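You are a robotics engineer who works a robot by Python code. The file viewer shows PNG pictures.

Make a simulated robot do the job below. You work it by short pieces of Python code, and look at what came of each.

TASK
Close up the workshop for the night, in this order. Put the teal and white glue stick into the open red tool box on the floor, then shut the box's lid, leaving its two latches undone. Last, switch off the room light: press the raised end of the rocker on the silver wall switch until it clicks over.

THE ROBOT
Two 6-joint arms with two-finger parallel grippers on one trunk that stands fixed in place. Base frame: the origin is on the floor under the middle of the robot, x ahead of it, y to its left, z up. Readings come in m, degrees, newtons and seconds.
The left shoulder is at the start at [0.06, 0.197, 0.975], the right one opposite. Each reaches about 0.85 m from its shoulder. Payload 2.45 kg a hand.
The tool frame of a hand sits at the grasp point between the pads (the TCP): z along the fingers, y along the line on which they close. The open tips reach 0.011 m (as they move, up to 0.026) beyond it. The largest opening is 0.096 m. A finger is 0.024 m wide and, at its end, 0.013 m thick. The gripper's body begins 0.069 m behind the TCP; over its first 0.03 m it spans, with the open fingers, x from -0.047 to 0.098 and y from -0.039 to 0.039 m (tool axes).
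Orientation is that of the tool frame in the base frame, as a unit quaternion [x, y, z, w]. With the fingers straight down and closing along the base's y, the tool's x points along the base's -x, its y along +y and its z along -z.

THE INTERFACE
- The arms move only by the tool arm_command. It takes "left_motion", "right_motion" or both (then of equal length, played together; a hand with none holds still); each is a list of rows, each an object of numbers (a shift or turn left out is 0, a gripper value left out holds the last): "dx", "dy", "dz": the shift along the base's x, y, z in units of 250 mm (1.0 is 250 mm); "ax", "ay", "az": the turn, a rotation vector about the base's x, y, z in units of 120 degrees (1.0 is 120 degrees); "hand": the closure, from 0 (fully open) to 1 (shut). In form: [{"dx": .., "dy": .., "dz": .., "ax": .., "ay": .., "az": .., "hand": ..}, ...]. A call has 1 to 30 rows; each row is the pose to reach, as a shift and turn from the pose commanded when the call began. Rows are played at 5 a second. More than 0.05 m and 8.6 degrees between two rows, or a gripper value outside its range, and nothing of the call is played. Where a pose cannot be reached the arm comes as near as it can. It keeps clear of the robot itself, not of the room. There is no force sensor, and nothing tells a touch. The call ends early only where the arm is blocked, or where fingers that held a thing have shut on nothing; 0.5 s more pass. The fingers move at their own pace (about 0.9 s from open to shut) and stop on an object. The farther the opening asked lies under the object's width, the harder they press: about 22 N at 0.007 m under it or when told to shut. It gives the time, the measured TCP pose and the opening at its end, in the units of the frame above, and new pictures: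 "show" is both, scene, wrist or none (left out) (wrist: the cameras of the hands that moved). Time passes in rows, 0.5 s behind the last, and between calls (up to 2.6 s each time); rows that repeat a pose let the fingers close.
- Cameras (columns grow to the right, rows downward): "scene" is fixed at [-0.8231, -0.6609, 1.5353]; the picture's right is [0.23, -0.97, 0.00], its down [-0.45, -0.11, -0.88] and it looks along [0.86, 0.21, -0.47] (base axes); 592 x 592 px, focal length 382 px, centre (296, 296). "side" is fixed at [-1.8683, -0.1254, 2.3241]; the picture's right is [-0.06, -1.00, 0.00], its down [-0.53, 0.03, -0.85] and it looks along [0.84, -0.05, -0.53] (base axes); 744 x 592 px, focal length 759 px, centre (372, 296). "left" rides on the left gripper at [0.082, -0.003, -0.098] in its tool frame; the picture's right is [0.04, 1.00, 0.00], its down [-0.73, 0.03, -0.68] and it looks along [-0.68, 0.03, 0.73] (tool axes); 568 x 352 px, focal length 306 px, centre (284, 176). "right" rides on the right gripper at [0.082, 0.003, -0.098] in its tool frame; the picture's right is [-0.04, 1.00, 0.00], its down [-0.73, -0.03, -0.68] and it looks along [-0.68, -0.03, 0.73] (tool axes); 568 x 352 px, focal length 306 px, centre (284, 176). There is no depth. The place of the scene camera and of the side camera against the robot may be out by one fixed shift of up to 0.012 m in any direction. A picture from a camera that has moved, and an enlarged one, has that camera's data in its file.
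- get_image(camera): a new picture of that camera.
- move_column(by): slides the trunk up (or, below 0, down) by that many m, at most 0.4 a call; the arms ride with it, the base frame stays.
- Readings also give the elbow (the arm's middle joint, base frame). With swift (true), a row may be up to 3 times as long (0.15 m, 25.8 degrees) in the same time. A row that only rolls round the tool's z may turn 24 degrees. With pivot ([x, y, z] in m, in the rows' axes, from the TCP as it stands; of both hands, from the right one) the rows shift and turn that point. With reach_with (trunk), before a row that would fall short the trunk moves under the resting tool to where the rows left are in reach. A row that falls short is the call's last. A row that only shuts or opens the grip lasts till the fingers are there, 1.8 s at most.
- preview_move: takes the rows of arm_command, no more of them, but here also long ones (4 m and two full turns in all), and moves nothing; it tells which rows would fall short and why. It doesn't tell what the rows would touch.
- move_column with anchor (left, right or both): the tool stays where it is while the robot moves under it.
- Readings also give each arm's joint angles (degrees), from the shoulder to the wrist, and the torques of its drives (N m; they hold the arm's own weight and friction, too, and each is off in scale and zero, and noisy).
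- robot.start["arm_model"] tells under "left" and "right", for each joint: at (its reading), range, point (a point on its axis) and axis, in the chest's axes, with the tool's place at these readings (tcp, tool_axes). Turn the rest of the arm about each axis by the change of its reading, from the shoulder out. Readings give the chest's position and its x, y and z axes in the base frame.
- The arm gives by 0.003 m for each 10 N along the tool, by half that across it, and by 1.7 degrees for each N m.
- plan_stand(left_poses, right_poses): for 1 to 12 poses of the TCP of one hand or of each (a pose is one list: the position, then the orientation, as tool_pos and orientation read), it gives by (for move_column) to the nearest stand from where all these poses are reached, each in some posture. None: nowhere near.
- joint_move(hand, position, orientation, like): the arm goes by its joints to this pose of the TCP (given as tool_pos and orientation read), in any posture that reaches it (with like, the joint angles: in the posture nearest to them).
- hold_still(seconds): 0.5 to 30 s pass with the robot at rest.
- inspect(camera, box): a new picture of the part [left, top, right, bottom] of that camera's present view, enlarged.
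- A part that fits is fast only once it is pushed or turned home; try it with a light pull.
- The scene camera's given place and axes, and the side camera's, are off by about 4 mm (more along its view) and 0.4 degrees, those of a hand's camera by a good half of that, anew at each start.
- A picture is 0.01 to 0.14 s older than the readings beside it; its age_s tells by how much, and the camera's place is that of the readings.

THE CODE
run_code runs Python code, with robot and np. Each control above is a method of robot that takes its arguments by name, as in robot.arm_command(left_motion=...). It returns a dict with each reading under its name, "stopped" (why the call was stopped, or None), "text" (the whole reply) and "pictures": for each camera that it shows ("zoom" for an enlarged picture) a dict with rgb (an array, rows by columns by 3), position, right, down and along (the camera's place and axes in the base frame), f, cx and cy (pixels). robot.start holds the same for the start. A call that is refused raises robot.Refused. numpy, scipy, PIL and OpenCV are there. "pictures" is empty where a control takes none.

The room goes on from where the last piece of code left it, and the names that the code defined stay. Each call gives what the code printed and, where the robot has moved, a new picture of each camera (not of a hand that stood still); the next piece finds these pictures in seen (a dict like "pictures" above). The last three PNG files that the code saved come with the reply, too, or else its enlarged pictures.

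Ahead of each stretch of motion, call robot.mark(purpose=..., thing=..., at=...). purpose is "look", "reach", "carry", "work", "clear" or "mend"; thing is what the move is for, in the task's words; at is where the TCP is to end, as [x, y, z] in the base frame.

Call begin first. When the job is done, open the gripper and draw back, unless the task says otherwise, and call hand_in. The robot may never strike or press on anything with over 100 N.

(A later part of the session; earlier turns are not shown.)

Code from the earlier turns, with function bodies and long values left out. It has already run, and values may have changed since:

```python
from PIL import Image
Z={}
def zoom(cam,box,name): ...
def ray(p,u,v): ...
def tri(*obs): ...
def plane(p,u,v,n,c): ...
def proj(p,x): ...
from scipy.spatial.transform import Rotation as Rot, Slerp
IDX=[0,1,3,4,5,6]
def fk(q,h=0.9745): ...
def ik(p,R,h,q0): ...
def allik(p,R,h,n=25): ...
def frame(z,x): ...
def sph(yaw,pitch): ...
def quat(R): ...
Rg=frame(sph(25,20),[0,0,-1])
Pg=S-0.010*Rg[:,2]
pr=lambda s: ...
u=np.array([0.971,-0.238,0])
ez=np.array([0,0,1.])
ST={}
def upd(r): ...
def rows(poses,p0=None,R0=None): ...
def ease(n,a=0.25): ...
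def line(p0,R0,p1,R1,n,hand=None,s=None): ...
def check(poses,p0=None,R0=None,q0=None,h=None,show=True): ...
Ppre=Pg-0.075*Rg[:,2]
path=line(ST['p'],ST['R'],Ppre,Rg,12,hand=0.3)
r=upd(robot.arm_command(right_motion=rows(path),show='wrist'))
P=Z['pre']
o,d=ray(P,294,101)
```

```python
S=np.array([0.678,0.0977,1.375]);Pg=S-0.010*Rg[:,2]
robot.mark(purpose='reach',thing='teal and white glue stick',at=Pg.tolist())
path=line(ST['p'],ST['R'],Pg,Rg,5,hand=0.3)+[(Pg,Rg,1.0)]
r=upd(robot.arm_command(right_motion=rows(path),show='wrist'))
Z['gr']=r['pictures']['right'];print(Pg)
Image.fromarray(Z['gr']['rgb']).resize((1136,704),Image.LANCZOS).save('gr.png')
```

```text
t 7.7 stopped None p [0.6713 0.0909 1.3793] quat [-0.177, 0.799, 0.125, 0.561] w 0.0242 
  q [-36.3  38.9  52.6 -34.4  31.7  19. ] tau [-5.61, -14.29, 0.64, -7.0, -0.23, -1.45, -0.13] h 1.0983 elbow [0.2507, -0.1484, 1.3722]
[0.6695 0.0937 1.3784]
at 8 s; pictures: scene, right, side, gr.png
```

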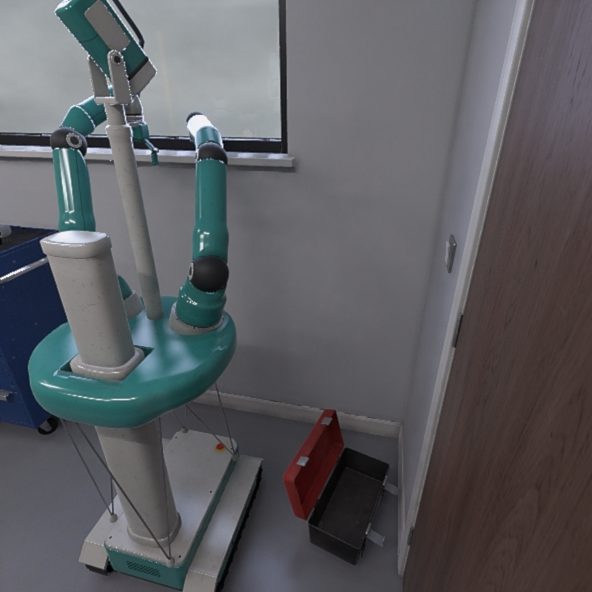

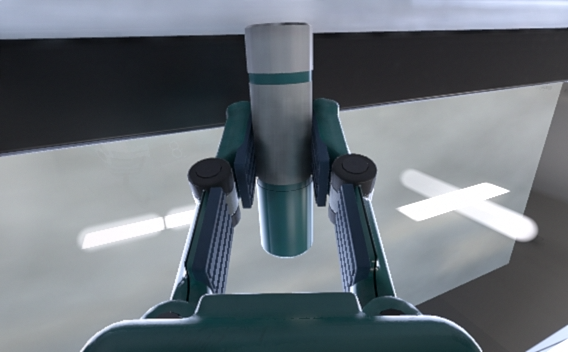

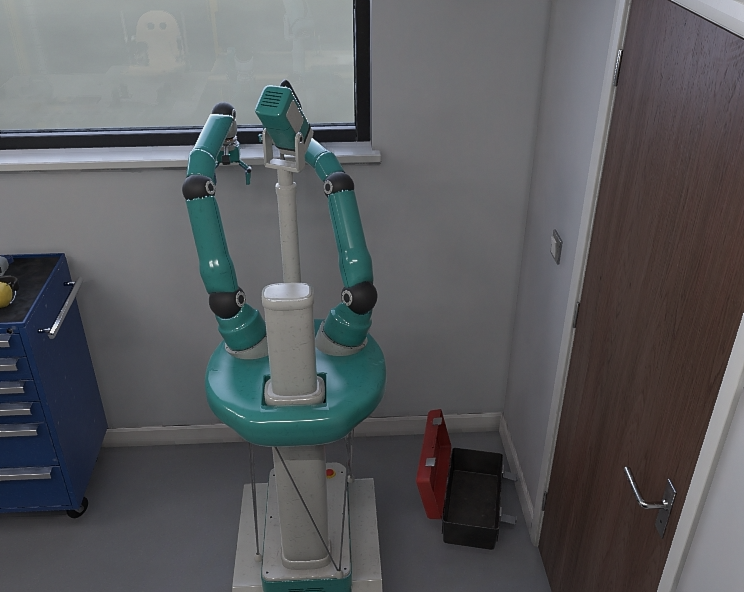

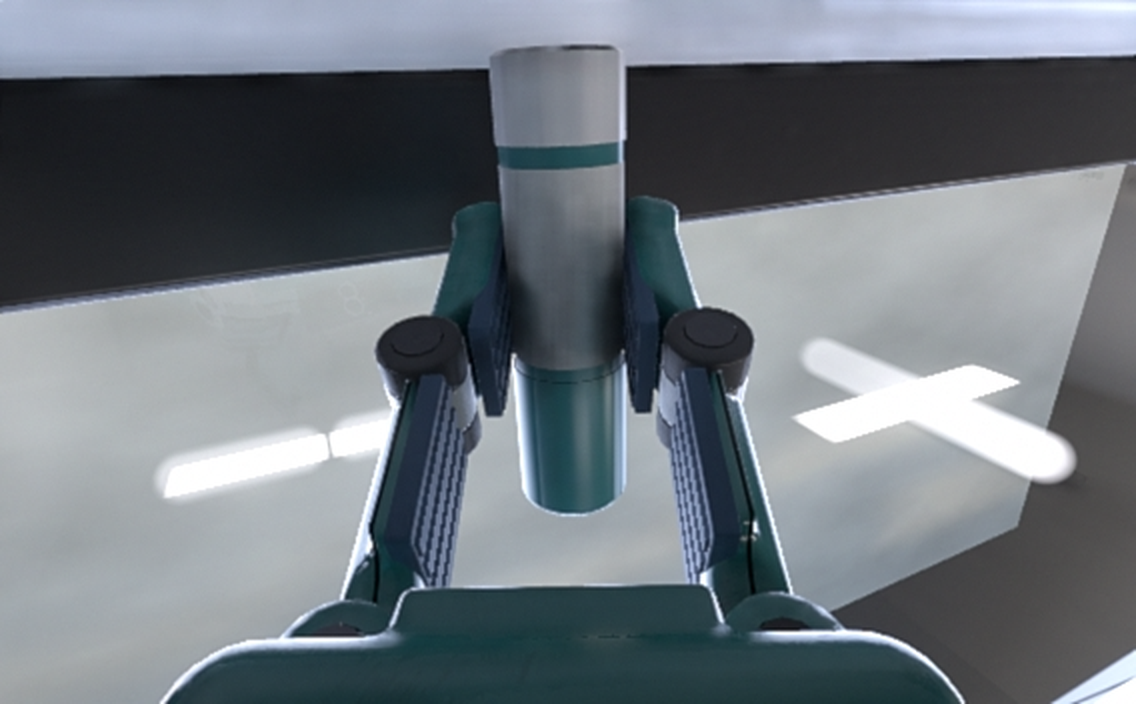

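```python
from scipy.interpolate import PchipInterpolator, CubicSpline
CMD={'p':np.array([0.6722,0.0909,1.3791]),'R':Rg.copy()}
def go(path,show='none',**k):
    r=robot.arm_command(right_motion=rows(path,CMD['p'],CMD['R']),show=show,**k)
    CMD['p'],CMD['R']=path[-1][0].copy(),path[-1][1].copy()
    upd(r);print('  cmd',CMD['p'],'ang err',np.degrees(Rot.from_matrix(ST['R']@CMD['R'].T).as_rotvec()))
    return r
def resample(dense,dp=0.042,da=7.5,n=None,a=0.15):
    L=[0]
    for A,B in zip(dense[:-1],dense[1:]):
        L.append(L[-1]+max(np.linalg.norm(B[0]-A[0])/dp,np.degrees(Rot.from_matrix(B[1]@A[1].T).magnitude())/da,1e-9))
    L=np.array(L);n=n or int(np.ceil(L[-1]/(1-a*0.75)))
    sl=Slerp(L,Rot.from_matrix([d[1] for d in dense]));P=np.array([d[0] for d in dense])
    return [(np.array([np.interp(s,L,P[:,k]) for k in range(3)]),sl(min(s,L[-1])).as_matrix(),None) for s in ease(n,a)*L[-1]]
HP=np.array([[x,y,z] for x in(-0.047,0.047) for y in(-0.04,0.04) for z in(-0.069,-0.15)]+[[0.098,y,z] for y in(-0.02,0.02) for z in(-0.075,-0.13)]+[[x,y,0.026] for x in(-.012,.012) for y in(-.026,.026)]+[[0.05,0,0.04],[-0.05,0,0.005]])
c=np.array([0.19,-0.646,0])
Rp=frame(u*np.sin(np.radians(20))-ez*np.cos(np.radians(20)),u)
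h=ST['h'];dh=h-0.5245
q0,_=ik(CMD['p'],Rg,h,ST['q'])
q1,_=ik(CMD['p']+[-0.012,-0.006,0.018],Rg,h,q0)
q2,_=ik(CMD['p']+[-0.11,-0.10,0.025],frame(sph(18,28),[0,0,-1]),h,q1)
qT,e=ik(c+ez*(0.26+dh),Rp,h,[82,40,0,80,40,50,43]);print(qT,e)
q3=np.array([15,20,0,100,0,50,30.])
sp=PchipInterpolator([0,0.04,0.2,0.55,1],[q0,q1,q2,q3,qT])
dense=[fk(sp(t),h)[:2] for t in np.linspace(0,1,200)]
path=resample(dense,dp=0.048,da=8.2,a=0.1)
print(len(path));qs=check(path,CMD['p'],Rg)
for P in path[::2]:
    W=P[0]+HP@P[1].T;print(W.min(0),W.max(0))
```

```text
[ 82.3709  30.6863   0.     104.2795  43.1051  23.795   71.2351] 2.5659609382166793e-10
36
0 [0.6645 0.0881 1.3902] step 0.014 0.2 [-37.  38.  52. -33.  33.  18.] err 0.0000
1 [0.6508 0.0753 1.4094] step 0.027 0.8 [-37.  35.  53. -34.  35.  18.] err 0.0000
2 [0.6261 0.0489 1.4268] step 0.040 2.1 [-38.  29.  58. -36.  38.  21.] err 0.0000
3 [0.5934 0.0151 1.4325] step 0.047 3.3 [-39.  22.  66. -39.  41.  26.] err 0.0000
4 [ 0.5636 -0.0092  1.4095] step 0.045 4.9 [-39.  16.  76. -42.  43.  29.] err 0.0000
5 [ 0.5605 -0.0153  1.3629] step 0.047 6.5 [-38.  16.  80. -41.  45.  30.] err 0.0000
6 [ 0.5633 -0.035   1.3197] step 0.048 6.8 [-34.  16.  84. -38.  46.  30.] err 0.0000
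7 [ 0.5657 -0.0603  1.2793] step 0.048 7.2 [-30.  16.  87. -35.  47.  30.] err 0.0000
8 [ 0.5657 -0.0886  1.2409] step 0.048 7.7 [-26.  16.  89. -31.  47.  30.] err 0.0000
9 [ 0.5629 -0.1185  1.2044] step 0.047 8.1 [-21.  17.  91. -27.  48.  30.] err 0.0000
10 [ 0.5573 -0.148   1.1712] step 0.045 8.1 [-15.  17.  93. -23.  48.  30.] err 0.0000
11 [ 0.5494 -0.1763  1.1413] step 0.042 8.1 [-10.  18.  95. -19.  49.  30.] err 0.0000
12 [ 0.5397 -0.2033  1.1143] step 0.039 8.1 [ -5.  18.  96. -15.  49.  30.] err 0.0000
13 [ 0.5287 -0.2291  1.0901] step 0.037 8.1 [  0.  19.  97. -11.  50.  30.] err 0.0000
14 [ 0.5169 -0.2539  1.0682] step 0.035 8.1 [ 5. 19. 98. -7. 50. 30.] err 0.0000
15 [ 0.5048 -0.278   1.0485] step 0.033 8.1 [11. 20. 99. -3. 50. 30.] err 0.0000
16 [ 0.4929 -0.3024  1.0307] step 0.032 8.1 [ 16.  20. 100.   1.  50.  30.] err 0.0000
17 [ 0.4819 -0.3258  1.0147] step 0.030 8.1 [ 21.  21. 101.   4.  50.  31.] err 0.0000
18 [ 0.4715 -0.3481  1.0003] step 0.028 8.1 [ 26.  21. 101.   8.  49.  32.] err 0.0000
19 [ 0.4613 -0.3697  0.9869] step 0.027 8.1 [ 30.  22. 102.  11.  48.  33.] err 0.0000
20 [ 0.451  -0.3909  0.9742] step 0.027 8.1 [ 35.  22. 102.  14.  47.  35.] err 0.0000
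21 [ 0.4403 -0.4119  0.9621] step 0.027 8.1 [ 39.  23. 102.  16.  46.  37.] err 0.0000
22 [ 0.4289 -0.4328  0.9503] step 0.027 8.1 [ 43.  24. 103.  19.  45.  39.] err 0.0000
23 [ 0.4165 -0.4537  0.9389] step 0.027 8.2 [ 47.  24. 103.  21.  44.  41.] err 0.0000
24 [ 0.403  -0.4744  0.9277] step 0.027 8.2 [ 50.  25. 103.  24.  42.  44.] err 0.0000
25 [ 0.3882 -0.4949  0.9167] step 0.028 8.2 [ 54.  25. 103.  26.  41.  46.] err 0.0000
26 [ 0.3719 -0.5152  0.906 ] step 0.028 8.2 [ 57.  26. 104.  28.  39.  49.] err 0.0000
27 [ 0.354  -0.5351  0.8954] step 0.029 8.2 [ 61.  27. 104.  30.  37.  52.] err 0.0000
28 [ 0.3345 -0.5544  0.8852] step 0.029 8.2 [ 64.  27. 104.  32.  35.  54.] err 0.0000
29 [ 0.3133 -0.573   0.8752] step 0.030 8.2 [ 67.  28. 104.  34.  33.  57.] err 0.0000
30 [ 0.2903 -0.5907  0.8656] step 0.031 8.2 [ 71.  28. 104.  36.  31.  60.] err 0.0000
31 [ 0.2656 -0.6074  0.8564] step 0.031 8.2 [ 74.  29. 104.  38.  29.  63.] err 0.0000
32 [ 0.2391 -0.6229  0.8476] step 0.032 8.1 [ 77.  30. 104.  40.  27.  66.] err 0.0000
33 [ 0.2153 -0.6349  0.8405] step 0.028 6.9 [ 80.  30. 104.  42.  26.  69.] err 0.0000
34 [ 0.1987 -0.6424  0.836 ] step 0.019 4.6 [ 81.  31. 104.  43.  24.  70.] err 0.0000
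35 [ 0.19   -0.646   0.8338] step 0.010 2.4 [ 82.  31. 104.  43.  24.  71.] err 0.0000
[ 0.5054 -0.0147  1.3238] [0.7014 0.1238 1.4858]
[ 0.4659 -0.0483  1.3615] [0.6625 0.0839 1.5245]
[ 0.404  -0.0952  1.3468] [0.5989 0.0243 1.5202]
[ 0.4011 -0.1118  1.2556] [ 0.5982 -0.0027  1.4525]
[ 0.4077 -0.1521  1.1789] [ 0.6082 -0.0576  1.3911]
[ 0.4102 -0.2142  1.1144] [ 0.6041 -0.1108  1.3314]
[ 0.4047 -0.2814  1.065 ] [ 0.5864 -0.1609  1.2763]
[ 0.3978 -0.346   1.0276] [ 0.5619 -0.2001  1.2255]
[ 0.3907 -0.4066  0.9964] [ 0.5419 -0.2415  1.1899]
[ 0.3856 -0.4574  0.9653] [ 0.5157 -0.284   1.1619]
[ 0.3694 -0.4961  0.9394] [ 0.4841 -0.3277  1.136 ]
[ 0.3452 -0.5386  0.9164] [ 0.4619 -0.3682  1.1113]
[ 0.3015 -0.5813  0.8949] [ 0.4387 -0.4089  1.0889]
[ 0.2586 -0.615   0.8745] [ 0.4151 -0.4541  1.0676]
[ 0.2173 -0.6398  0.855 ] [ 0.3881 -0.5028  1.0462]
[ 0.1774 -0.6555  0.8364] [ 0.3507 -0.5466  1.025 ]
[ 0.1388 -0.6628  0.8189] [ 0.3015 -0.5826  1.005 ]
[ 0.0964 -0.6856  0.8075] [ 0.2671 -0.5842  0.993 ]
at 8 s; pictures: none, as the robot has not moved
```

```python
def bez(pts,t):
    pts=[np.array(p,float) for p in pts]
    while len(pts)>1: pts=[a+(b-a)*t for a,b in zip(pts[:-1],pts[1:])]
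    return pts[0]
def sstep(t,a,b):
    t=np.clip((t-a)/(b-a),0,1);return t*t*(3-2*t)
def rint(R0,R1,t): return Rot.from_rotvec(Rot.from_matrix(R1@R0.T).as_rotvec()*t).as_matrix()@R0
p0=CMD['p'];pT=c+ez*(0.26+dh)
ts=np.linspace(0,1,300)
Pd=np.array([bez([p0,p0+[-0.03,-0.012,0.07],[0.42,-0.02,1.48],[0.50,-0.42,1.25],[0.25,-0.65,1.05],pT],t) for t in ts])
s=np.r_[0,np.cumsum(np.linalg.norm(np.diff(Pd,axis=0),axis=1))];print(s[-1],np.degrees(Rot.from_matrix(Rp@Rg.T).as_rotvec()))
w=np.cumsum(sstep(s,0.06,0.22)*np.gradient(s));w/=w[-1]
dense=[(p,rint(Rg,Rp,k)) for p,k in zip(Pd,w)]
path=resample(dense,dp=0.046,da=8.0,a=0.12)
print(len(path));qs=check(path,CMD['p'],Rg)
for P in path[:12]:
    W=P[0]+HP@P[1].T;print(W.min(0),W.max(0))
print(robot.preview_move(right_motion=rows(path,CMD['p'],CMD['R']))['text'])
```

```text
1.1456286128090536 [-110.6494  -10.8764  104.8877]
28
0 [0.6653 0.0879 1.3901] step 0.013 0.0 [-37.  38.  52. -34.  33.  18.] err 0.0000
1 [0.6467 0.0773 1.4058] step 0.027 0.0 [-38.  34.  55. -34.  34.  19.] err 0.0000
2 [0.617  0.0536 1.4173] step 0.040 0.1 [-38.  27.  64. -36.  33.  21.] err 0.0000
3 [0.587  0.0205 1.4191] step 0.045 1.3 [-37.  18.  74. -35.  31.  19.] err 0.0000
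4 [ 0.5613 -0.0156  1.4135] step 0.045 4.0 [-34.  11.  82. -28.  30.   9.] err 0.0000
5 [ 0.5391 -0.0531  1.4031] step 0.045 6.2 [-30.   5.  88. -16.  30. -10.] err 0.0000
6 [ 0.5196 -0.091   1.3894] step 0.045 6.8 [-24.  -0.  92.  -3.  33. -30.] err 0.0000
7 [ 0.5019 -0.1289  1.3732] step 0.045 6.8 [-17.  -4.  95.   9.  37. -50.] err 0.0000
8 [ 0.4856 -0.1665  1.3552] step 0.045 6.8 [ -9.  -7.  97.  17.  43. -67.] err 0.0000
9 [ 0.4702 -0.2038  1.3357] step 0.045 6.8 [ -1.  -9.  98.  23.  50. -83.] err 0.0000
10 [ 0.4553 -0.2405  1.3149] step 0.045 6.8 [  8. -10.  98.  27.  57. -97.] err 0.0000
11 [ 0.4407 -0.2767  1.2929] step 0.045 6.8 [  16.   -9.   98.   29.   63. -110.] err 0.0000
12 [ 0.4262 -0.3123  1.2698] step 0.045 6.8 [  24.   -8.   97.   29.   68. -122.] err 0.0000
13 [ 0.4115 -0.3471  1.2458] step 0.045 6.8 [  31.   -7.   96.   28.   72. -134.] err 0.0000
14 [ 0.3966 -0.3812  1.2207] step 0.045 6.8 [  37.   -5.   96.   27.   75. -146.] err 0.0000
15 [ 0.3813 -0.4143  1.1948] step 0.045 6.8 [  42.   -3.   95.   25.   76. -157.] err 0.0000
16 [ 0.3655 -0.4464  1.1678] step 0.045 6.8 [  47.   -0.   94.   23.   76. -167.] err 0.0000
17 [ 0.3491 -0.4773  1.1399] step 0.045 6.8 [  49.    2.   93.   18.   74. -172.] err 0.0176
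18 [ 0.332  -0.5069  1.1109] step 0.045 6.8 [  49.    4.   92.   11.   71. -172.] err 0.0490
19 [ 0.3141 -0.5348  1.0808] step 0.045 6.8 [  48.    5.   95.    4.   64. -172.] err 0.0782
20 [ 0.2956 -0.5609  1.0494] step 0.045 6.8 [  48.    6.  101.   -4.   55. -172.] err 0.1029
21 [ 0.2764 -0.5846  1.0166] step 0.045 6.8 [  50.    7.  108.  -14.   42. -172.] err 0.1206
22 [ 0.2568 -0.6056  0.9822] step 0.045 6.8 [  54.    9.  117.  -26.   26. -172.] err 0.1282
23 [ 0.2372 -0.6232  0.946 ] step 0.045 6.8 [  62.   14.  123.  -41.    9. -172.] err 0.1225
24 [ 0.2182 -0.6365  0.9077] step 0.045 6.8 [  78.   23.  101. -156.  -37.  -74.] err 0.0000
25 [ 0.2027 -0.6438  0.8717] step 0.040 6.0 [  80.   26.  102. -149.  -30.  -89.] err 0.0000
26 [ 0.1938 -0.6459  0.8466] step 0.027 4.0 [  82.   29.  104. -142.  -26. -101.] err 0.0000
27 [ 0.19   -0.646   0.8338] step 0.013 2.0 [  82.   31.  104. -137.  -24. -109.] err 0.0000
[ 0.5061 -0.0147  1.3237] [0.7022 0.1235 1.4856]
[ 0.4875 -0.0253  1.3394] [0.6835 0.1129 1.5013]
[ 0.4578 -0.0491  1.3509] [0.6539 0.0892 1.5129]
[ 0.4283 -0.084   1.353 ] [0.624  0.0564 1.516 ]
[ 0.4042 -0.1253  1.3485] [0.5988 0.0209 1.5143]
[ 0.3854 -0.17    1.3407] [ 0.5771 -0.0158  1.5101]
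[ 0.3703 -0.2143  1.3283] [ 0.5579 -0.0534  1.5031]
[ 0.358  -0.2587  1.3126] [ 0.5402 -0.0915  1.4934]
[ 0.3478 -0.305   1.2954] [ 0.5236 -0.1299  1.4815]
[ 0.3392 -0.3489  1.2769] [ 0.5076 -0.1678  1.4676]
[ 0.3317 -0.3904  1.2574] [ 0.4918 -0.2013  1.452 ]
[ 0.3195 -0.4293  1.237 ] [ 0.4775 -0.2348  1.4346]
right hand would fall short: row 18, 19, 20, 21, 22, 23, 24, 25, 26, 27, 28 (row 18: joint 6 at its end (1 is at the shoulder); short by 0.02 m and 3.0 degrees; another posture of the arm reaches the last pose; with reach_with the robot looks for a place from which the rows are in reach)
at 8 s; pictures: scene, side
```

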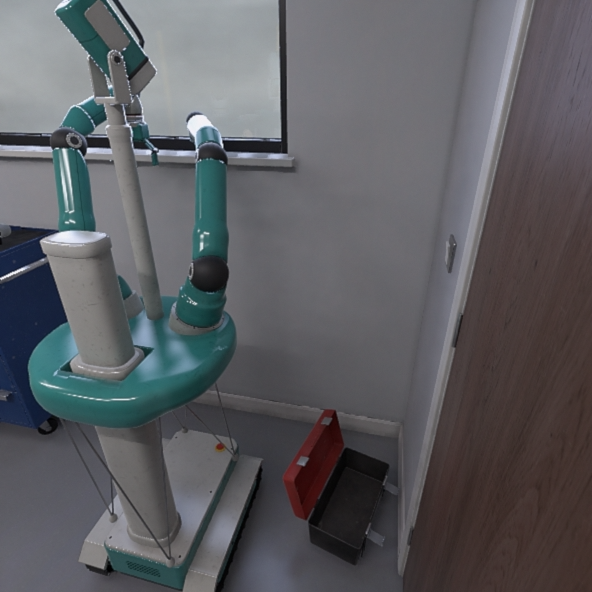

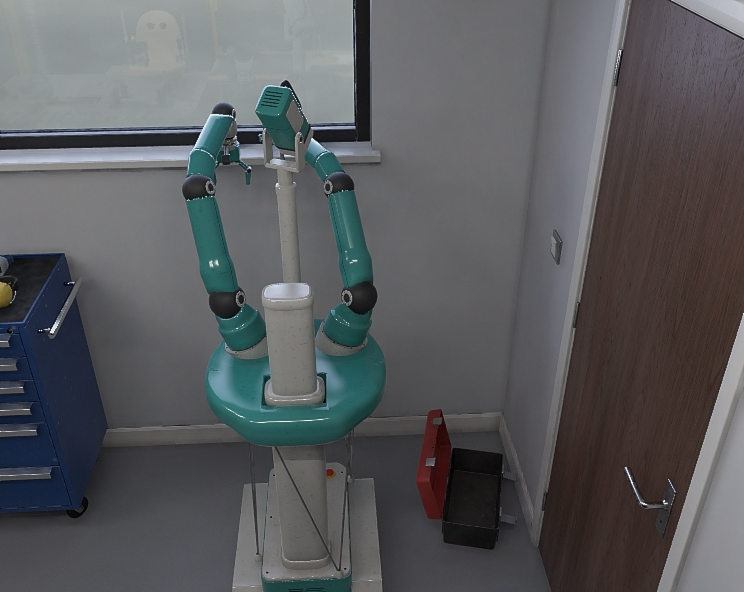

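```python
def rows(poses,p0=None,R0=None):
    p0=CMD['p'] if p0 is None else p0;R0=CMD['R'] if R0 is None else R0
    out=[];prev=np.zeros(3)
    for P in poses:
        d=(P[0]-p0)/0.25;a=np.degrees(Rot.from_matrix(P[1]@R0.T).as_rotvec())
        n=np.linalg.norm(a)
        if n>1:
            b=a*(1-360/n)
            if np.linalg.norm(b-prev)<np.linalg.norm(a-prev):a=b
        prev=a;a=a/120
        r=dict(dx=d[0],dy=d[1],dz=d[2],ax=a[0],ay=a[1],az=a[2])
        if len(P)>2 and P[2] is not None:r['hand']=P[2]
        out.append({k:float(x) for k,x in r.items()})
    return out
rv=Rot.from_matrix(Rp@Rg.T).as_rotvec();rv=rv*(1-2*np.pi/np.linalg.norm(rv))
w=np.cumsum(sstep(s,0.05,0.17)*np.gradient(s));w/=w[-1]
dense=[(p,Rot.from_rotvec(rv*k*0.9).as_matrix()@Rg) for p,k in zip(Pd,w)]
path=resample(dense,dp=0.046,da=8.2,a=0.1,n=30)
print(len(path));qs=check(path,CMD['p'],Rg)
for P in path[:12]+path[-8:]:
    W=P[0]+HP@P[1].T;print(W.min(0),W.max(0))
print(robot.preview_move(right_motion=rows(path))['text'])
```

```text
30
0 [0.6655 0.088  1.3899] step 0.013 0.0 [-37.  38.  52. -34.  33.  18.] err 0.0000
1 [0.6467 0.0773 1.4058] step 0.027 0.0 [-38.  34.  55. -34.  34.  19.] err 0.0000
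2 [0.6174 0.054  1.4173] step 0.039 0.3 [-38.  27.  64. -36.  33.  22.] err 0.0000
3 [0.5894 0.0236 1.4193] step 0.041 3.0 [-38.  19.  75. -42.  31.  30.] err 0.0000
4 [ 0.5652 -0.0097  1.4148] step 0.041 6.4 [-38.  12.  85. -52.  29.  45.] err 0.0000
5 [ 0.5443 -0.0438  1.406 ] step 0.041 7.4 [-37.   5.  95. -62.  28.  61.] err 0.0000
6 [ 0.5258 -0.0784  1.3942] step 0.041 7.4 [-36.  -0. 103. -71.  28.  77.] err 0.0000
7 [ 0.5091 -0.1131  1.3802] step 0.041 7.4 [-34.  -6. 110. -79.  29.  90.] err 0.0000
8 [ 0.4937 -0.1476  1.3645] step 0.041 7.4 [-31. -10. 116. -84.  29. 101.] err 0.0000
9 [ 0.4791 -0.1819  1.3474] step 0.041 7.4 [-28. -15. 121. -89.  29. 111.] err 0.0000
10 [ 0.4652 -0.2159  1.329 ] step 0.041 7.4 [-24. -19. 126. -92.  29. 120.] err 0.0000
11 [ 0.4517 -0.2494  1.3096] step 0.041 7.4 [-18. -22. 130. -96.  27. 129.] err 0.0000
12 [ 0.4384 -0.2825  1.2892] step 0.041 7.4 [-12. -25. 134. -99.  24. 137.] err 0.0000
13 [ 0.425 -0.315  1.268] step 0.041 7.4 [  -3.  -27.  137. -104.   20.  146.] err 0.0000
14 [ 0.4116 -0.347   1.2459] step 0.041 7.4 [   6.  -28.  139. -112.   16.  159.] err 0.0000
15 [ 0.3979 -0.3783  1.2229] step 0.041 7.4 [  15.  -29.  140. -121.   11.  172.] err 0.0037
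16 [ 0.384  -0.4088  1.1992] step 0.041 7.4 [  23.  -28.  140. -117.    7.  172.] err 0.0138
17 [ 0.3695 -0.4385  1.1747] step 0.041 7.4 [  31.  -27.  138. -113.    2.  172.] err 0.0222
18 [ 0.3546 -0.4672  1.1493] step 0.041 7.4 [ 44. -22. 142. -47. -14. 107.] err 0.0000
19 [ 0.3391 -0.4948  1.123 ] step 0.041 7.4 [ 52. -18. 141. -56. -17. 118.] err 0.0000
20 [ 0.323  -0.5212  1.0958] step 0.041 7.4 [ 58. -14. 139. -61. -19. 127.] err 0.0000
21 [ 0.3063 -0.5461  1.0676] step 0.041 7.4 [ 64.  -9. 137. -65. -21. 134.] err 0.0000
22 [ 0.2891 -0.5693  1.0383] step 0.041 7.4 [ 68.  -4. 134. -68. -22. 140.] err 0.0000
23 [ 0.2713 -0.5905  1.0077] step 0.041 7.4 [ 72.   1. 131. -72. -22. 148.] err 0.0000
24 [ 0.2532 -0.6091  0.9757] step 0.041 7.4 [ 76.   7. 128. -76. -22. 155.] err 0.0000
25 [ 0.2352 -0.6248  0.9422] step 0.041 7.4 [ 78.  12. 124. -80. -22. 164.] err 0.0000
26 [ 0.2177 -0.6367  0.9068] step 0.041 7.4 [ 81.  18. 120. -85. -21. 172.] err 0.0004
27 [ 0.2026 -0.6439  0.8715] step 0.039 7.0 [ 82.  24. 118. -81. -21. 172.] err 0.0081
28 [ 0.1937 -0.6459  0.8463] step 0.027 4.8 [ 83.  28. 117. -78. -20. 172.] err 0.0130
29 [ 0.19   -0.646   0.8338] step 0.013 2.3 [ 84.  29. 116. -77. -20. 172.] err 0.0153
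[ 0.5063 -0.0146  1.3235] [0.7023 0.1236 1.4854]
[ 0.4875 -0.0253  1.3393] [0.6836 0.113  1.5013]
[ 0.4581 -0.0482  1.3506] [0.6542 0.0895 1.5127]
[ 0.4292 -0.0742  1.3508] [0.6258 0.0585 1.5147]
[ 0.4036 -0.0981  1.343 ] [0.6005 0.0237 1.51  ]
[ 0.3823 -0.1302  1.3317] [ 0.5781 -0.0102  1.5014]
[ 0.3646 -0.1616  1.319 ] [ 0.5578 -0.045   1.4899]
[ 0.3499 -0.1918  1.3055] [ 0.539  -0.0713  1.4765]
[ 0.3355 -0.2208  1.2917] [ 0.5227 -0.0931  1.4616]
[ 0.3188 -0.2484  1.278 ] [ 0.5099 -0.1141  1.4455]
[ 0.3042 -0.2759  1.2645] [ 0.4974 -0.1353  1.4284]
[ 0.2914 -0.3059  1.2512] [ 0.4848 -0.1548  1.4105]
[ 0.1488 -0.6068  0.9999] [ 0.3477 -0.4354  1.177 ]
[ 0.1364 -0.6257  0.9692] [ 0.3313 -0.4644  1.153 ]
[ 0.1243 -0.645   0.9374] [ 0.3142 -0.4931  1.1266]
[ 0.1126 -0.6607  0.9043] [ 0.2969 -0.519   1.0975]
[ 0.1018 -0.672   0.8699] [ 0.2798 -0.5388  1.0654]
[ 0.0933 -0.678   0.8357] [ 0.2647 -0.5549  1.032 ]
[ 0.089  -0.6789  0.8115] [ 0.2556 -0.564   1.0076]
[ 0.0875 -0.6784  0.7995] [ 0.2517 -0.5677  0.9952]
right hand would fall short: row 17, 18, 19, 20, 21, 22, 23, 24, 25, 28, 29, 30 (row 17: joint 6 at its end (1 is at the shoulder); short by 0.032 m and 5.0 degrees; another posture of the arm reaches the last pose; with reach_with the robot looks for a place from which the rows are in reach)
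at 8 s; pictures: scene, side
```

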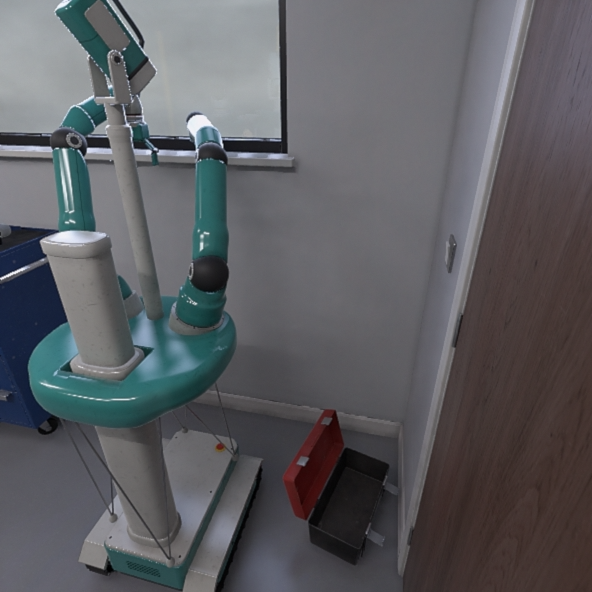

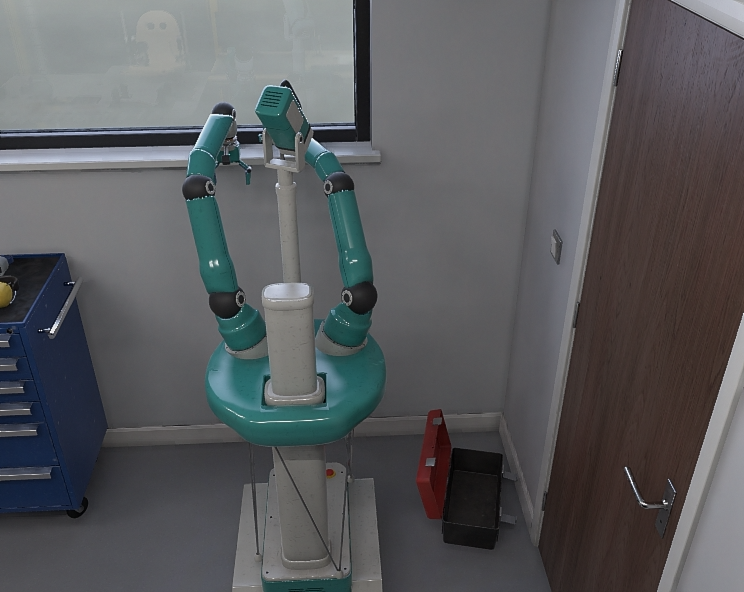

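```python
R00=frame([1,0,0],[0,0,-1])
def yp(yaw,pitch): return Rot.from_euler('ZY',[yaw,pitch],degrees=True).as_matrix()@R00
print(np.abs(yp(25,20)-Rg).max(),np.abs(yp(-193.8,110)-Rp).max())
w2=1-(1-w)**1.5
dense=[(p,yp(25-190*k,20+78*k2)) for p,k,k2 in zip(Pd,w,w2)]
path=resample(dense,dp=0.046,da=8.2,a=0.08,n=30)
print(len(path));qs=check(path,CMD['p'],Rg)
for P in path[:12]+path[-8:]:
    W=P[0]+HP@P[1].T;print(W.min(0),W.max(0))
print(robot.preview_move(right_motion=rows(path))['text'])
```

```text
1.6653345369377348e-16 0.00047214889708613317
30
0 [0.6637 0.0871 1.392 ] step 0.016 0.0 [-37.  38.  52. -34.  33.  18.] err 0.0000
1 [0.6388 0.0718 1.41  ] step 0.034 0.0 [-38.  32.  58. -35.  34.  19.] err 0.0000
2 [0.6063 0.0429 1.419 ] step 0.044 1.2 [-38.  24.  67. -38.  34.  23.] err 0.0000
3 [0.5779 0.0087 1.4179] step 0.045 5.8 [-40.  18.  73. -44.  40.  31.] err 0.0000
4 [ 0.5567 -0.0229  1.4118] step 0.039 8.0 [-41.  15.  76. -49.  48.  38.] err 0.0000
5 [ 0.5386 -0.0541  1.4028] step 0.037 8.0 [-42.  12.  78. -51.  56.  43.] err 0.0000
6 [ 0.5221 -0.0858  1.3914] step 0.037 8.0 [-42.  10.  80. -53.  62.  47.] err 0.0000
7 [ 0.507  -0.1177  1.3782] step 0.038 8.0 [-41.   8.  82. -53.  68.  51.] err 0.0000
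8 [ 0.4928 -0.1497  1.3635] step 0.038 8.0 [-39.   7.  84. -53.  73.  55.] err 0.0000
9 [ 0.4793 -0.1816  1.3475] step 0.038 8.0 [-37.   5.  86. -52.  77.  58.] err 0.0000
10 [ 0.4663 -0.2133  1.3304] step 0.038 8.0 [-33.   3.  88. -51.  80.  62.] err 0.0000
11 [ 0.4535 -0.2449  1.3123] step 0.039 8.0 [-29.   2.  90. -49.  82.  65.] err 0.0000
12 [ 0.4409 -0.2763  1.2932] step 0.039 8.0 [-24.   1.  92. -48.  83.  67.] err 0.0000
13 [ 0.4282 -0.3073  1.2731] step 0.039 8.0 [-18.  -1.  94. -46.  83.  70.] err 0.0000
14 [ 0.4154 -0.338   1.2522] step 0.039 8.0 [-12.  -2.  95. -43.  82.  72.] err 0.0000
15 [ 0.4024 -0.3683  1.2304] step 0.040 8.0 [ -5.  -2.  97. -41.  81.  73.] err 0.0000
16 [ 0.3889 -0.3981  1.2077] step 0.040 8.0 [  3.  -2.  98. -38.  78.  74.] err 0.0000
17 [ 0.3751 -0.4273  1.1841] step 0.040 8.0 [ 11.  -2.  98. -35.  76.  75.] err 0.0000
18 [ 0.3606 -0.4558  1.1595] step 0.040 8.0 [ 19.  -1.  99. -32.  73.  75.] err 0.0000
19 [ 0.3456 -0.4836  1.134 ] step 0.041 8.0 [ 27.   0.  99. -28.  69.  75.] err 0.0000
20 [ 0.3299 -0.5103  1.1074] step 0.041 8.0 [ 35.   2.  99. -25.  66.  75.] err 0.0000
21 [ 0.3134 -0.5358  1.0796] step 0.041 8.0 [ 42.   5.  98. -21.  63.  75.] err 0.0000
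22 [ 0.2963 -0.5599  1.0506] step 0.041 8.0 [ 49.   8.  98. -17.  59.  75.] err 0.0000
23 [ 0.2785 -0.5822  1.0202] step 0.042 8.0 [ 55.  11.  97. -13.  56.  76.] err 0.0000
24 [ 0.2601 -0.6023  0.9881] step 0.042 8.0 [61. 15. 96. -9. 52. 76.] err 0.0000
25 [ 0.2415 -0.6196  0.9542] step 0.042 8.0 [66. 19. 95. -5. 49. 77.] err 0.0000
26 [ 0.2232 -0.6334  0.9183] step 0.043 8.0 [71. 23. 95. -1. 44. 77.] err 0.0000
27 [ 0.206  -0.6426  0.88  ] step 0.043 8.0 [74. 28. 95.  3. 39. 79.] err 0.0000
28 [ 0.1945 -0.6458  0.8487] step 0.034 6.2 [76. 31. 95.  6. 35. 80.] err 0.0000
29 [ 0.19   -0.646   0.8338] step 0.016 2.9 [77. 33. 96.  7. 33. 81.] err 0.0000
[ 0.5045 -0.0155  1.3256] [0.7006 0.1227 1.4875]
[ 0.4796 -0.0308  1.3436] [0.6756 0.1075 1.5055]
[ 0.4467 -0.0574  1.3537] [0.643  0.0783 1.5159]
[ 0.4172 -0.0801  1.3561] [0.6135 0.0426 1.5212]
[ 0.3954 -0.0946  1.3489] [0.5902 0.0086 1.5232]
[ 0.3753 -0.1081  1.3392] [ 0.5693 -0.0175  1.5217]
[ 0.3589 -0.1251  1.3275] [ 0.5554 -0.0418  1.5172]
[ 0.3432 -0.1539  1.3142] [ 0.5423 -0.0567  1.5102]
[ 0.3316 -0.1835  1.2997] [ 0.5295 -0.0735  1.5009]
[ 0.3236 -0.2157  1.2842] [ 0.5164 -0.0926  1.4897]
[ 0.3189 -0.2486  1.2679] [ 0.5028 -0.1141  1.4766]
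[ 0.317  -0.2806  1.2507] [ 0.4889 -0.1364  1.4618]
[ 0.2402 -0.6181  1.009 ] [ 0.3609 -0.4601  1.202 ]
[ 0.2181 -0.6446  0.9805] [ 0.3507 -0.4909  1.1705]
[ 0.1945 -0.6688  0.9503] [ 0.3389 -0.5192  1.14  ]
[ 0.1711 -0.6876  0.9182] [ 0.3252 -0.5455  1.1074]
[ 0.1492 -0.7002  0.8837] [ 0.3099 -0.5691  1.0723]
[ 0.13   -0.7057  0.8466] [ 0.2944 -0.5886  1.0347]
[ 0.1184 -0.7045  0.8159] [ 0.2833 -0.5964  1.0037]
[ 0.1145 -0.7021  0.8011] [ 0.2788 -0.5978  0.9889]
every row is in reach
at 8 s; pictures: scene, side
```

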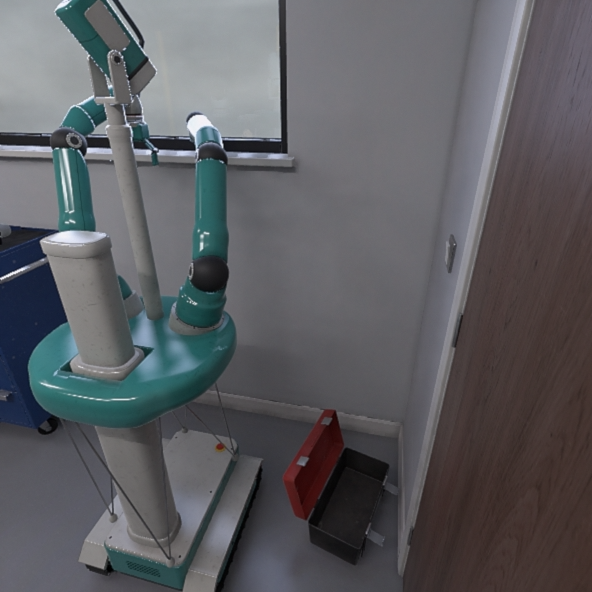

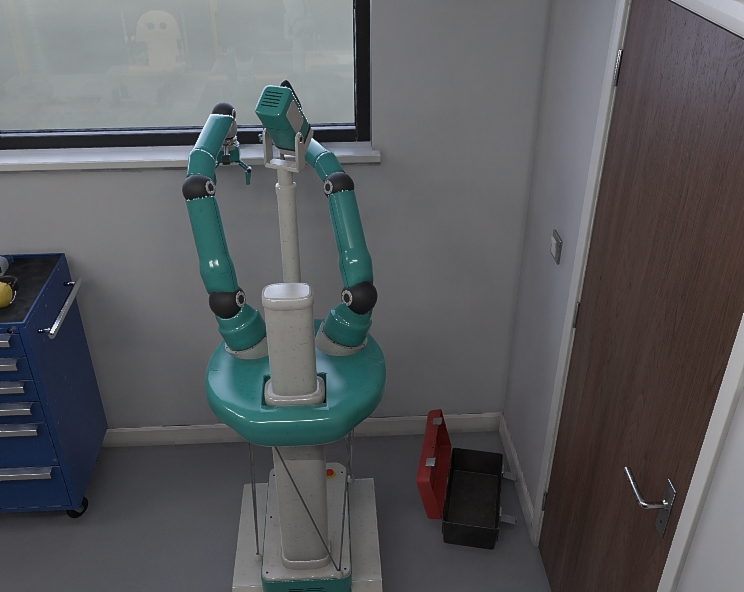

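```python
robot.mark(purpose='carry',thing='teal and white glue stick',at=[0.19,-0.646,0.035])
r=go(path,show='wrist')
Z['top1']=r['pictures']['right']
Image.fromarray(Z['top1']['rgb']).resize((1136,704),Image.LANCZOS).save('top1.png')
```

```text
t 14.1 stopped None p [ 0.1842 -0.6461  0.8349] quat [0.989, 0.13, 0.07, -0.006] w 0.0242 
  q [78.1 32.1 96.4  7.7 32.3 79.7] tau [-0.96, -16.56, 0.76, -3.42, -0.03, -0.18, -0.06] h 1.0988 elbow [0.1018, -0.4785, 1.2767]
  cmd [ 0.19   -0.646   0.8338] ang err [-0.3377 -0.1416 -0.0486]
at 14 s; pictures: scene, right, side, top1.png
```

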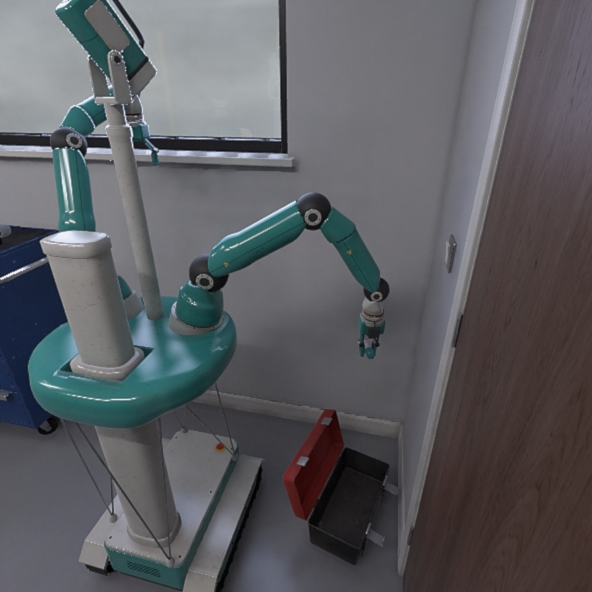

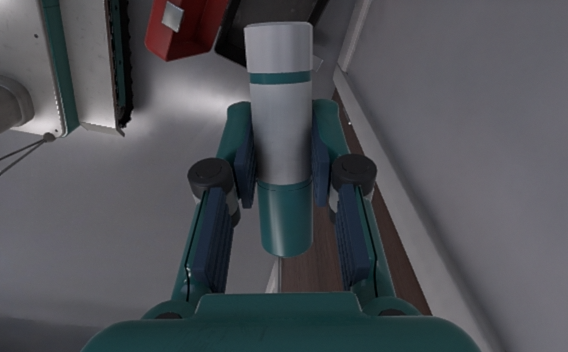

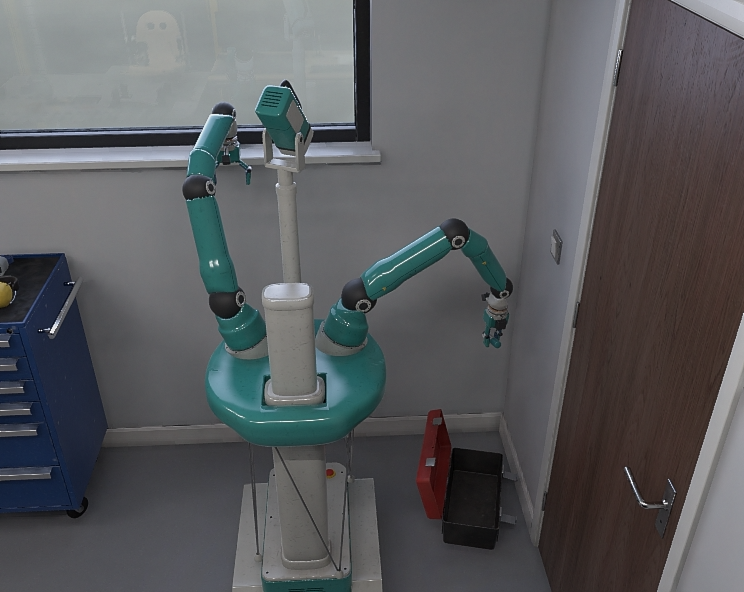

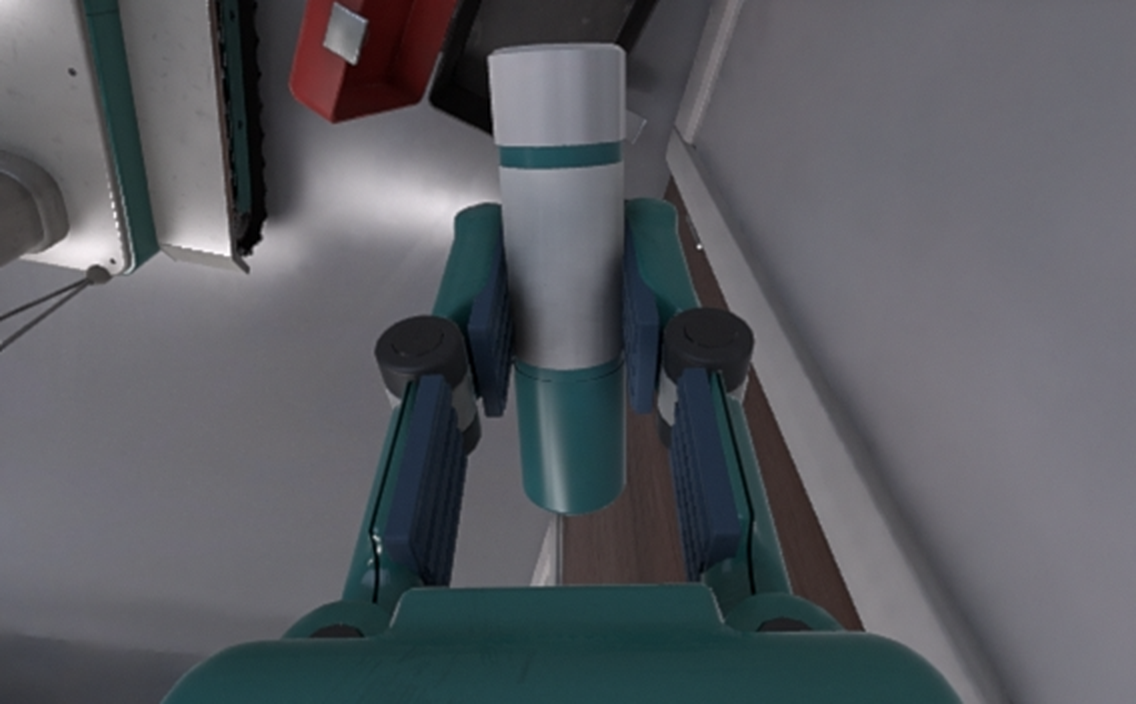

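```python
def snap(name,cam='right'):
    r=robot.get_image(camera=cam);p=r['pictures'][cam];Z[name]=p
    Image.fromarray(p['rgb']).resize((p['rgb'].shape[1]*2,p['rgb'].shape[0]*2),Image.LANCZOS).save(name+'.png')
    print(name,p['position'],[k for k in r if k not in('pictures','text')][:4]);return r
r=snap('top1b');print(Z['top1']['position'])
zoom('right',[130,0,290,100],'top1z')
print(tri(('top1b',173,17),('b_scene',141,200),('b_side',226,229)))
def column(by,**k):
    h0=ST['h'];r=upd(robot.move_column(by=by,**k))
    if not k: CMD['p']=CMD['p']+ez*(ST['h']-h0)
    print('  cmd',CMD['p'],r['trunk travel left (down, up)'],r['left_tool_pos']);return r
column(-0.4)
snap('top2');
```

```text
top1b [ 0.2526 -0.6318  0.944 ] ['stopped', 'taken']
[ 0.2526 -0.6318  0.944 ]
top1z (352, 568, 3) {'position': array([ 0.2526, -0.6318,  0.944 ]), 'right': array([ 0.2191, -0.9758,  0.0008]), 'down': array([-0.8028, -0.1798,  0.5684]), 'along': array([-0.5545, -0.1252, -0.8228]), 'f': 1078.8, 'cx': 544.5, 'cy': 619.5, 'age_s': 0.04}
(array([ 0.1332, -0.4563,  0.3293]), [0.0012, 0.0049, 0.0041])
t 19.5 stopped None p [ 0.183  -0.646   0.4356] quat [0.989, 0.131, 0.07, -0.006] w 0.0242 
  q [78.1 31.9 96.4  7.6 32.5 79.7] tau [-1.3, -16.13, 0.89, -3.64, 0.11, -0.23, -0.06] h 0.699 elbow [0.1033, -0.4789, 0.8834]
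  cmd [ 0.19  -0.646  0.434] [-0.175, 0.415] [0.4139, 0.1965, 0.9329]
top2 [ 0.2497 -0.6315  0.5456] ['stopped', 'taken']
at 19 s; pictures: scene, right, left, side, top1b.png, top1z.png, top2.png
```

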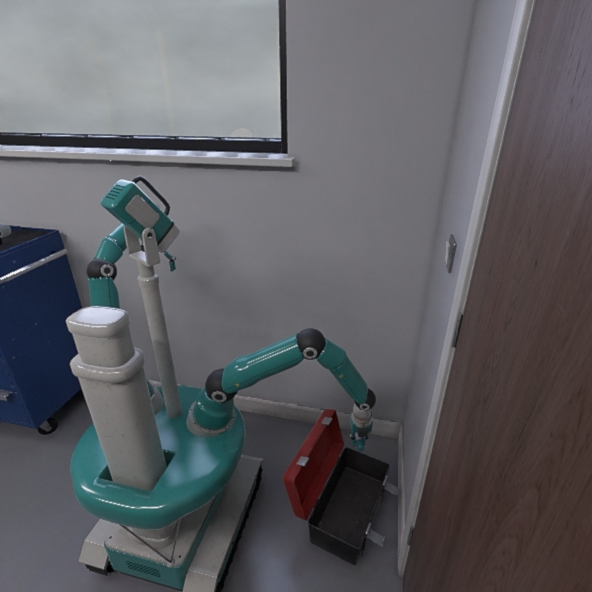

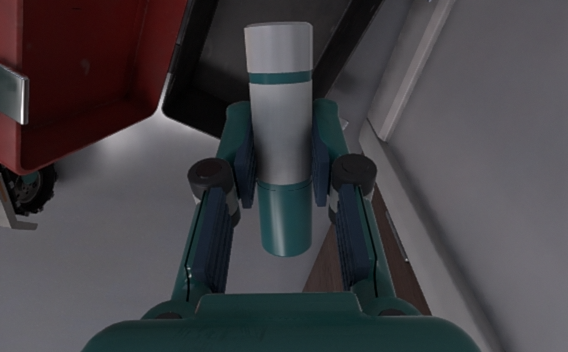

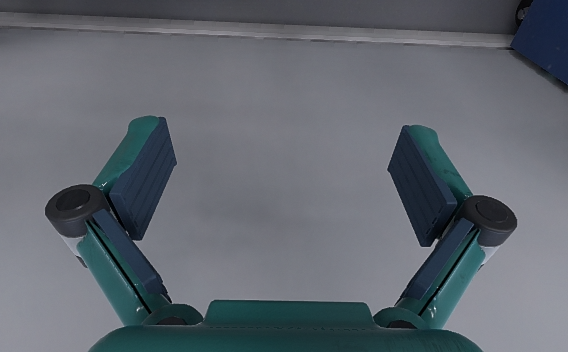

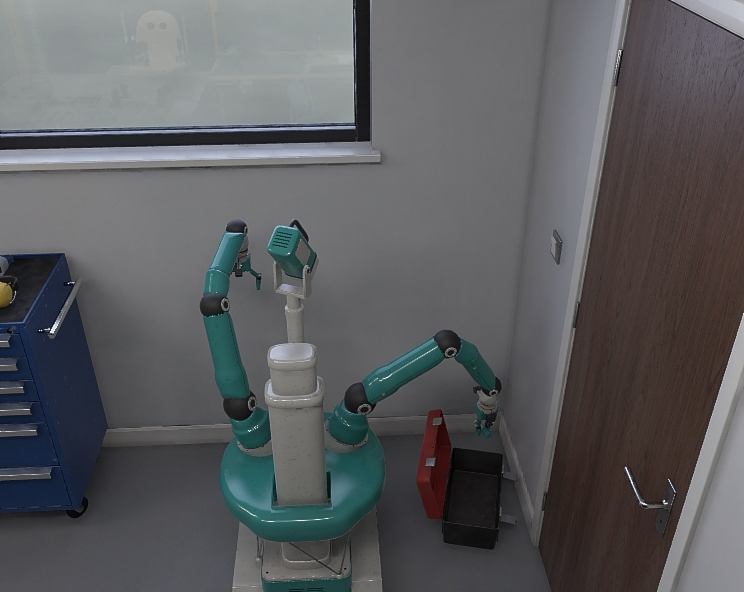

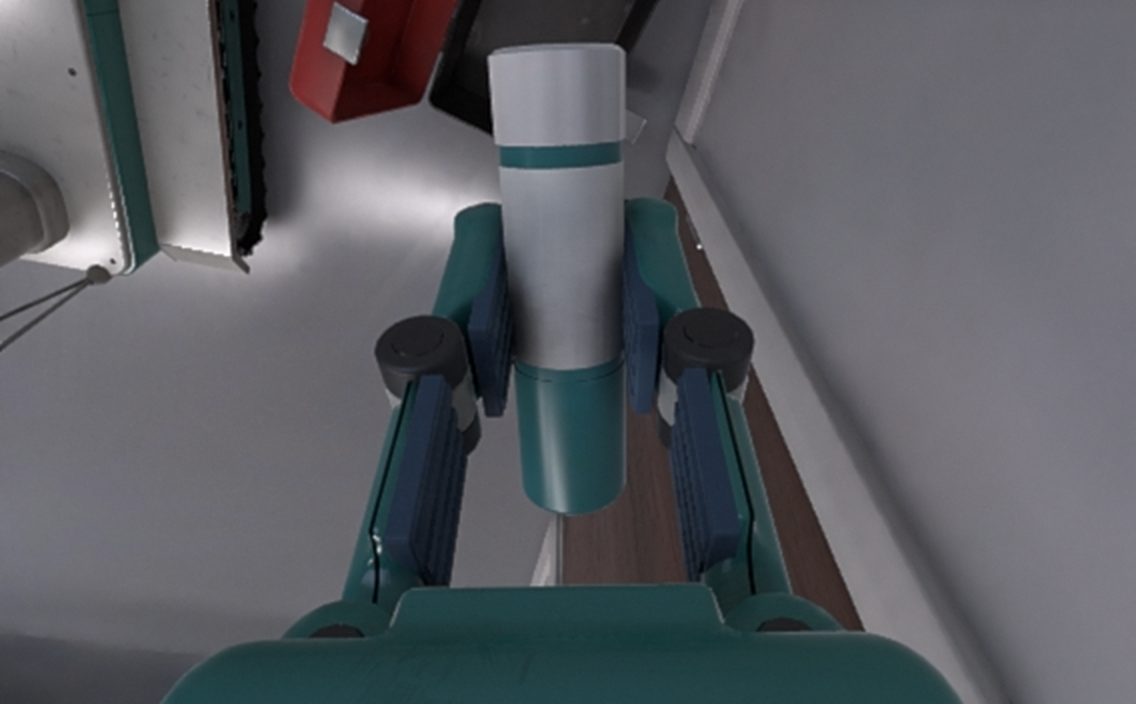

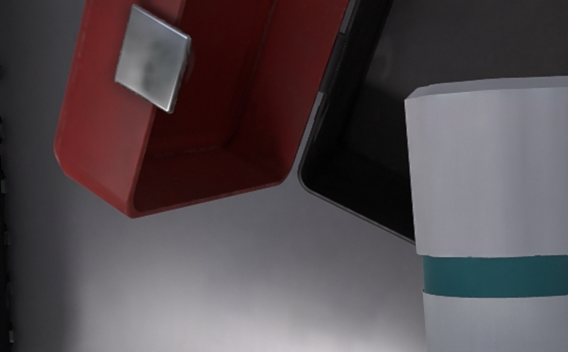

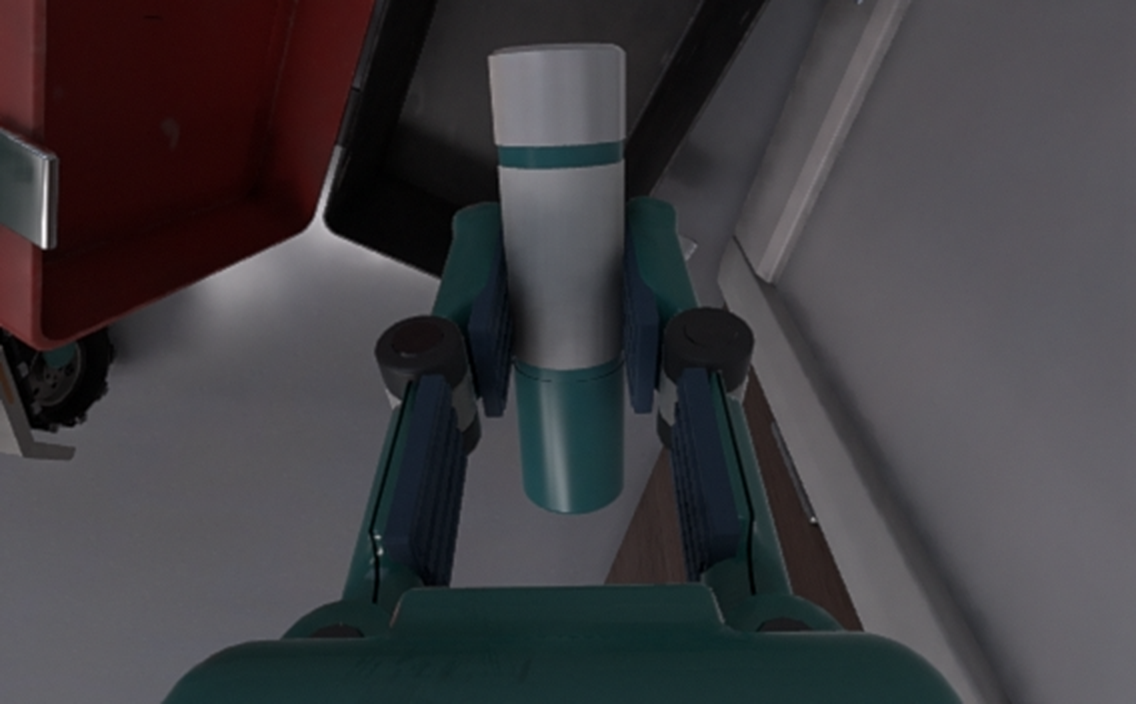

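```python
zoom('right',[0,30,250,185],'top2z')
print('lid corner',tri(('top1z',132,217),('top2',22,174.5)))
print('lid back',tri(('top1z',285,183),('top2',154,114)))
print('rim',tri(('top1z',300,186),('top2',162.5,113)))
print('catch',tri(('top1z',172,112),('top2',27,124.5)),tri(('top1z',191,37),('top2',28.5,77.5)))
column(-0.172)
snap('top3');
zoom('scene',[270,400,430,580],'b_scene3');zoom('side',[390,400,550,560],'b_side3');
```

```text
top2z (352, 568, 3) {'position': array([ 0.2497, -0.6315,  0.5456]), 'right': array([ 0.2223, -0.975 , -0.0007]), 'down': array([-0.8016, -0.1832,  0.569 ]), 'along': array([-0.5549, -0.1259, -0.8223]), 'f': 696.0, 'cx': 645.0, 'cy': 331.6, 'age_s': 0.024}
lid corner (array([ 0.0508, -0.4427,  0.3251]), [0.001, 0.001])
lid back (array([ 0.0371, -0.4913,  0.138 ]), [0.0012, 0.0012])
rim (array([ 0.034 , -0.4991,  0.1241]), [0.0018, 0.0018])
catch (array([ 0.1118, -0.467 ,  0.3369]), [0.0002, 0.0002]) (array([ 0.1484, -0.4746,  0.3344]), [0.0002, 0.0002])
t 22.1 stopped None p [ 0.184  -0.6461  0.2646] quat [0.989, 0.131, 0.07, -0.007] w 0.0242 
  q [78.  31.9 96.4  7.5 32.6 79.8] tau [-1.33, -16.32, 0.82, -4.01, 0.15, -0.18, -0.09] h 0.5276 elbow [0.105, -0.48, 0.7078]
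  cmd [ 0.19   -0.646   0.2626] [-0.003, 0.587] [0.4126, 0.1954, 0.7603]
top3 [ 0.2522 -0.6329  0.3728] ['stopped', 'taken']
b_scene3 (592, 592, 3) {'position': array([-0.8231, -0.6609,  1.5353]), 'right': array([ 0.232 , -0.9727,  0.    ]), 'down': array([-0.4537, -0.1082, -0.8845]), 'along': array([ 0.8604,  0.2052, -0.4665]), 'f': 1257.7, 'cx': 118.4, 'cy': -342.0, 'age_s': 0.059}
b_side3 (592, 744, 3) {'position': array([-1.8683, -0.1254,  2.3241]), 'right': array([-0.057 , -0.9984,  0.    ]), 'down': array([-0.5333,  0.0304, -0.8454]), 'along': array([ 0.844 , -0.0482, -0.5341]), 'f': 2808.1, 'cx': 9.4, 'cy': -384.8, 'age_s': 0.081}
at 22 s; pictures: scene, right, left, side, top3.png, b_scene3.png, b_side3.png
```

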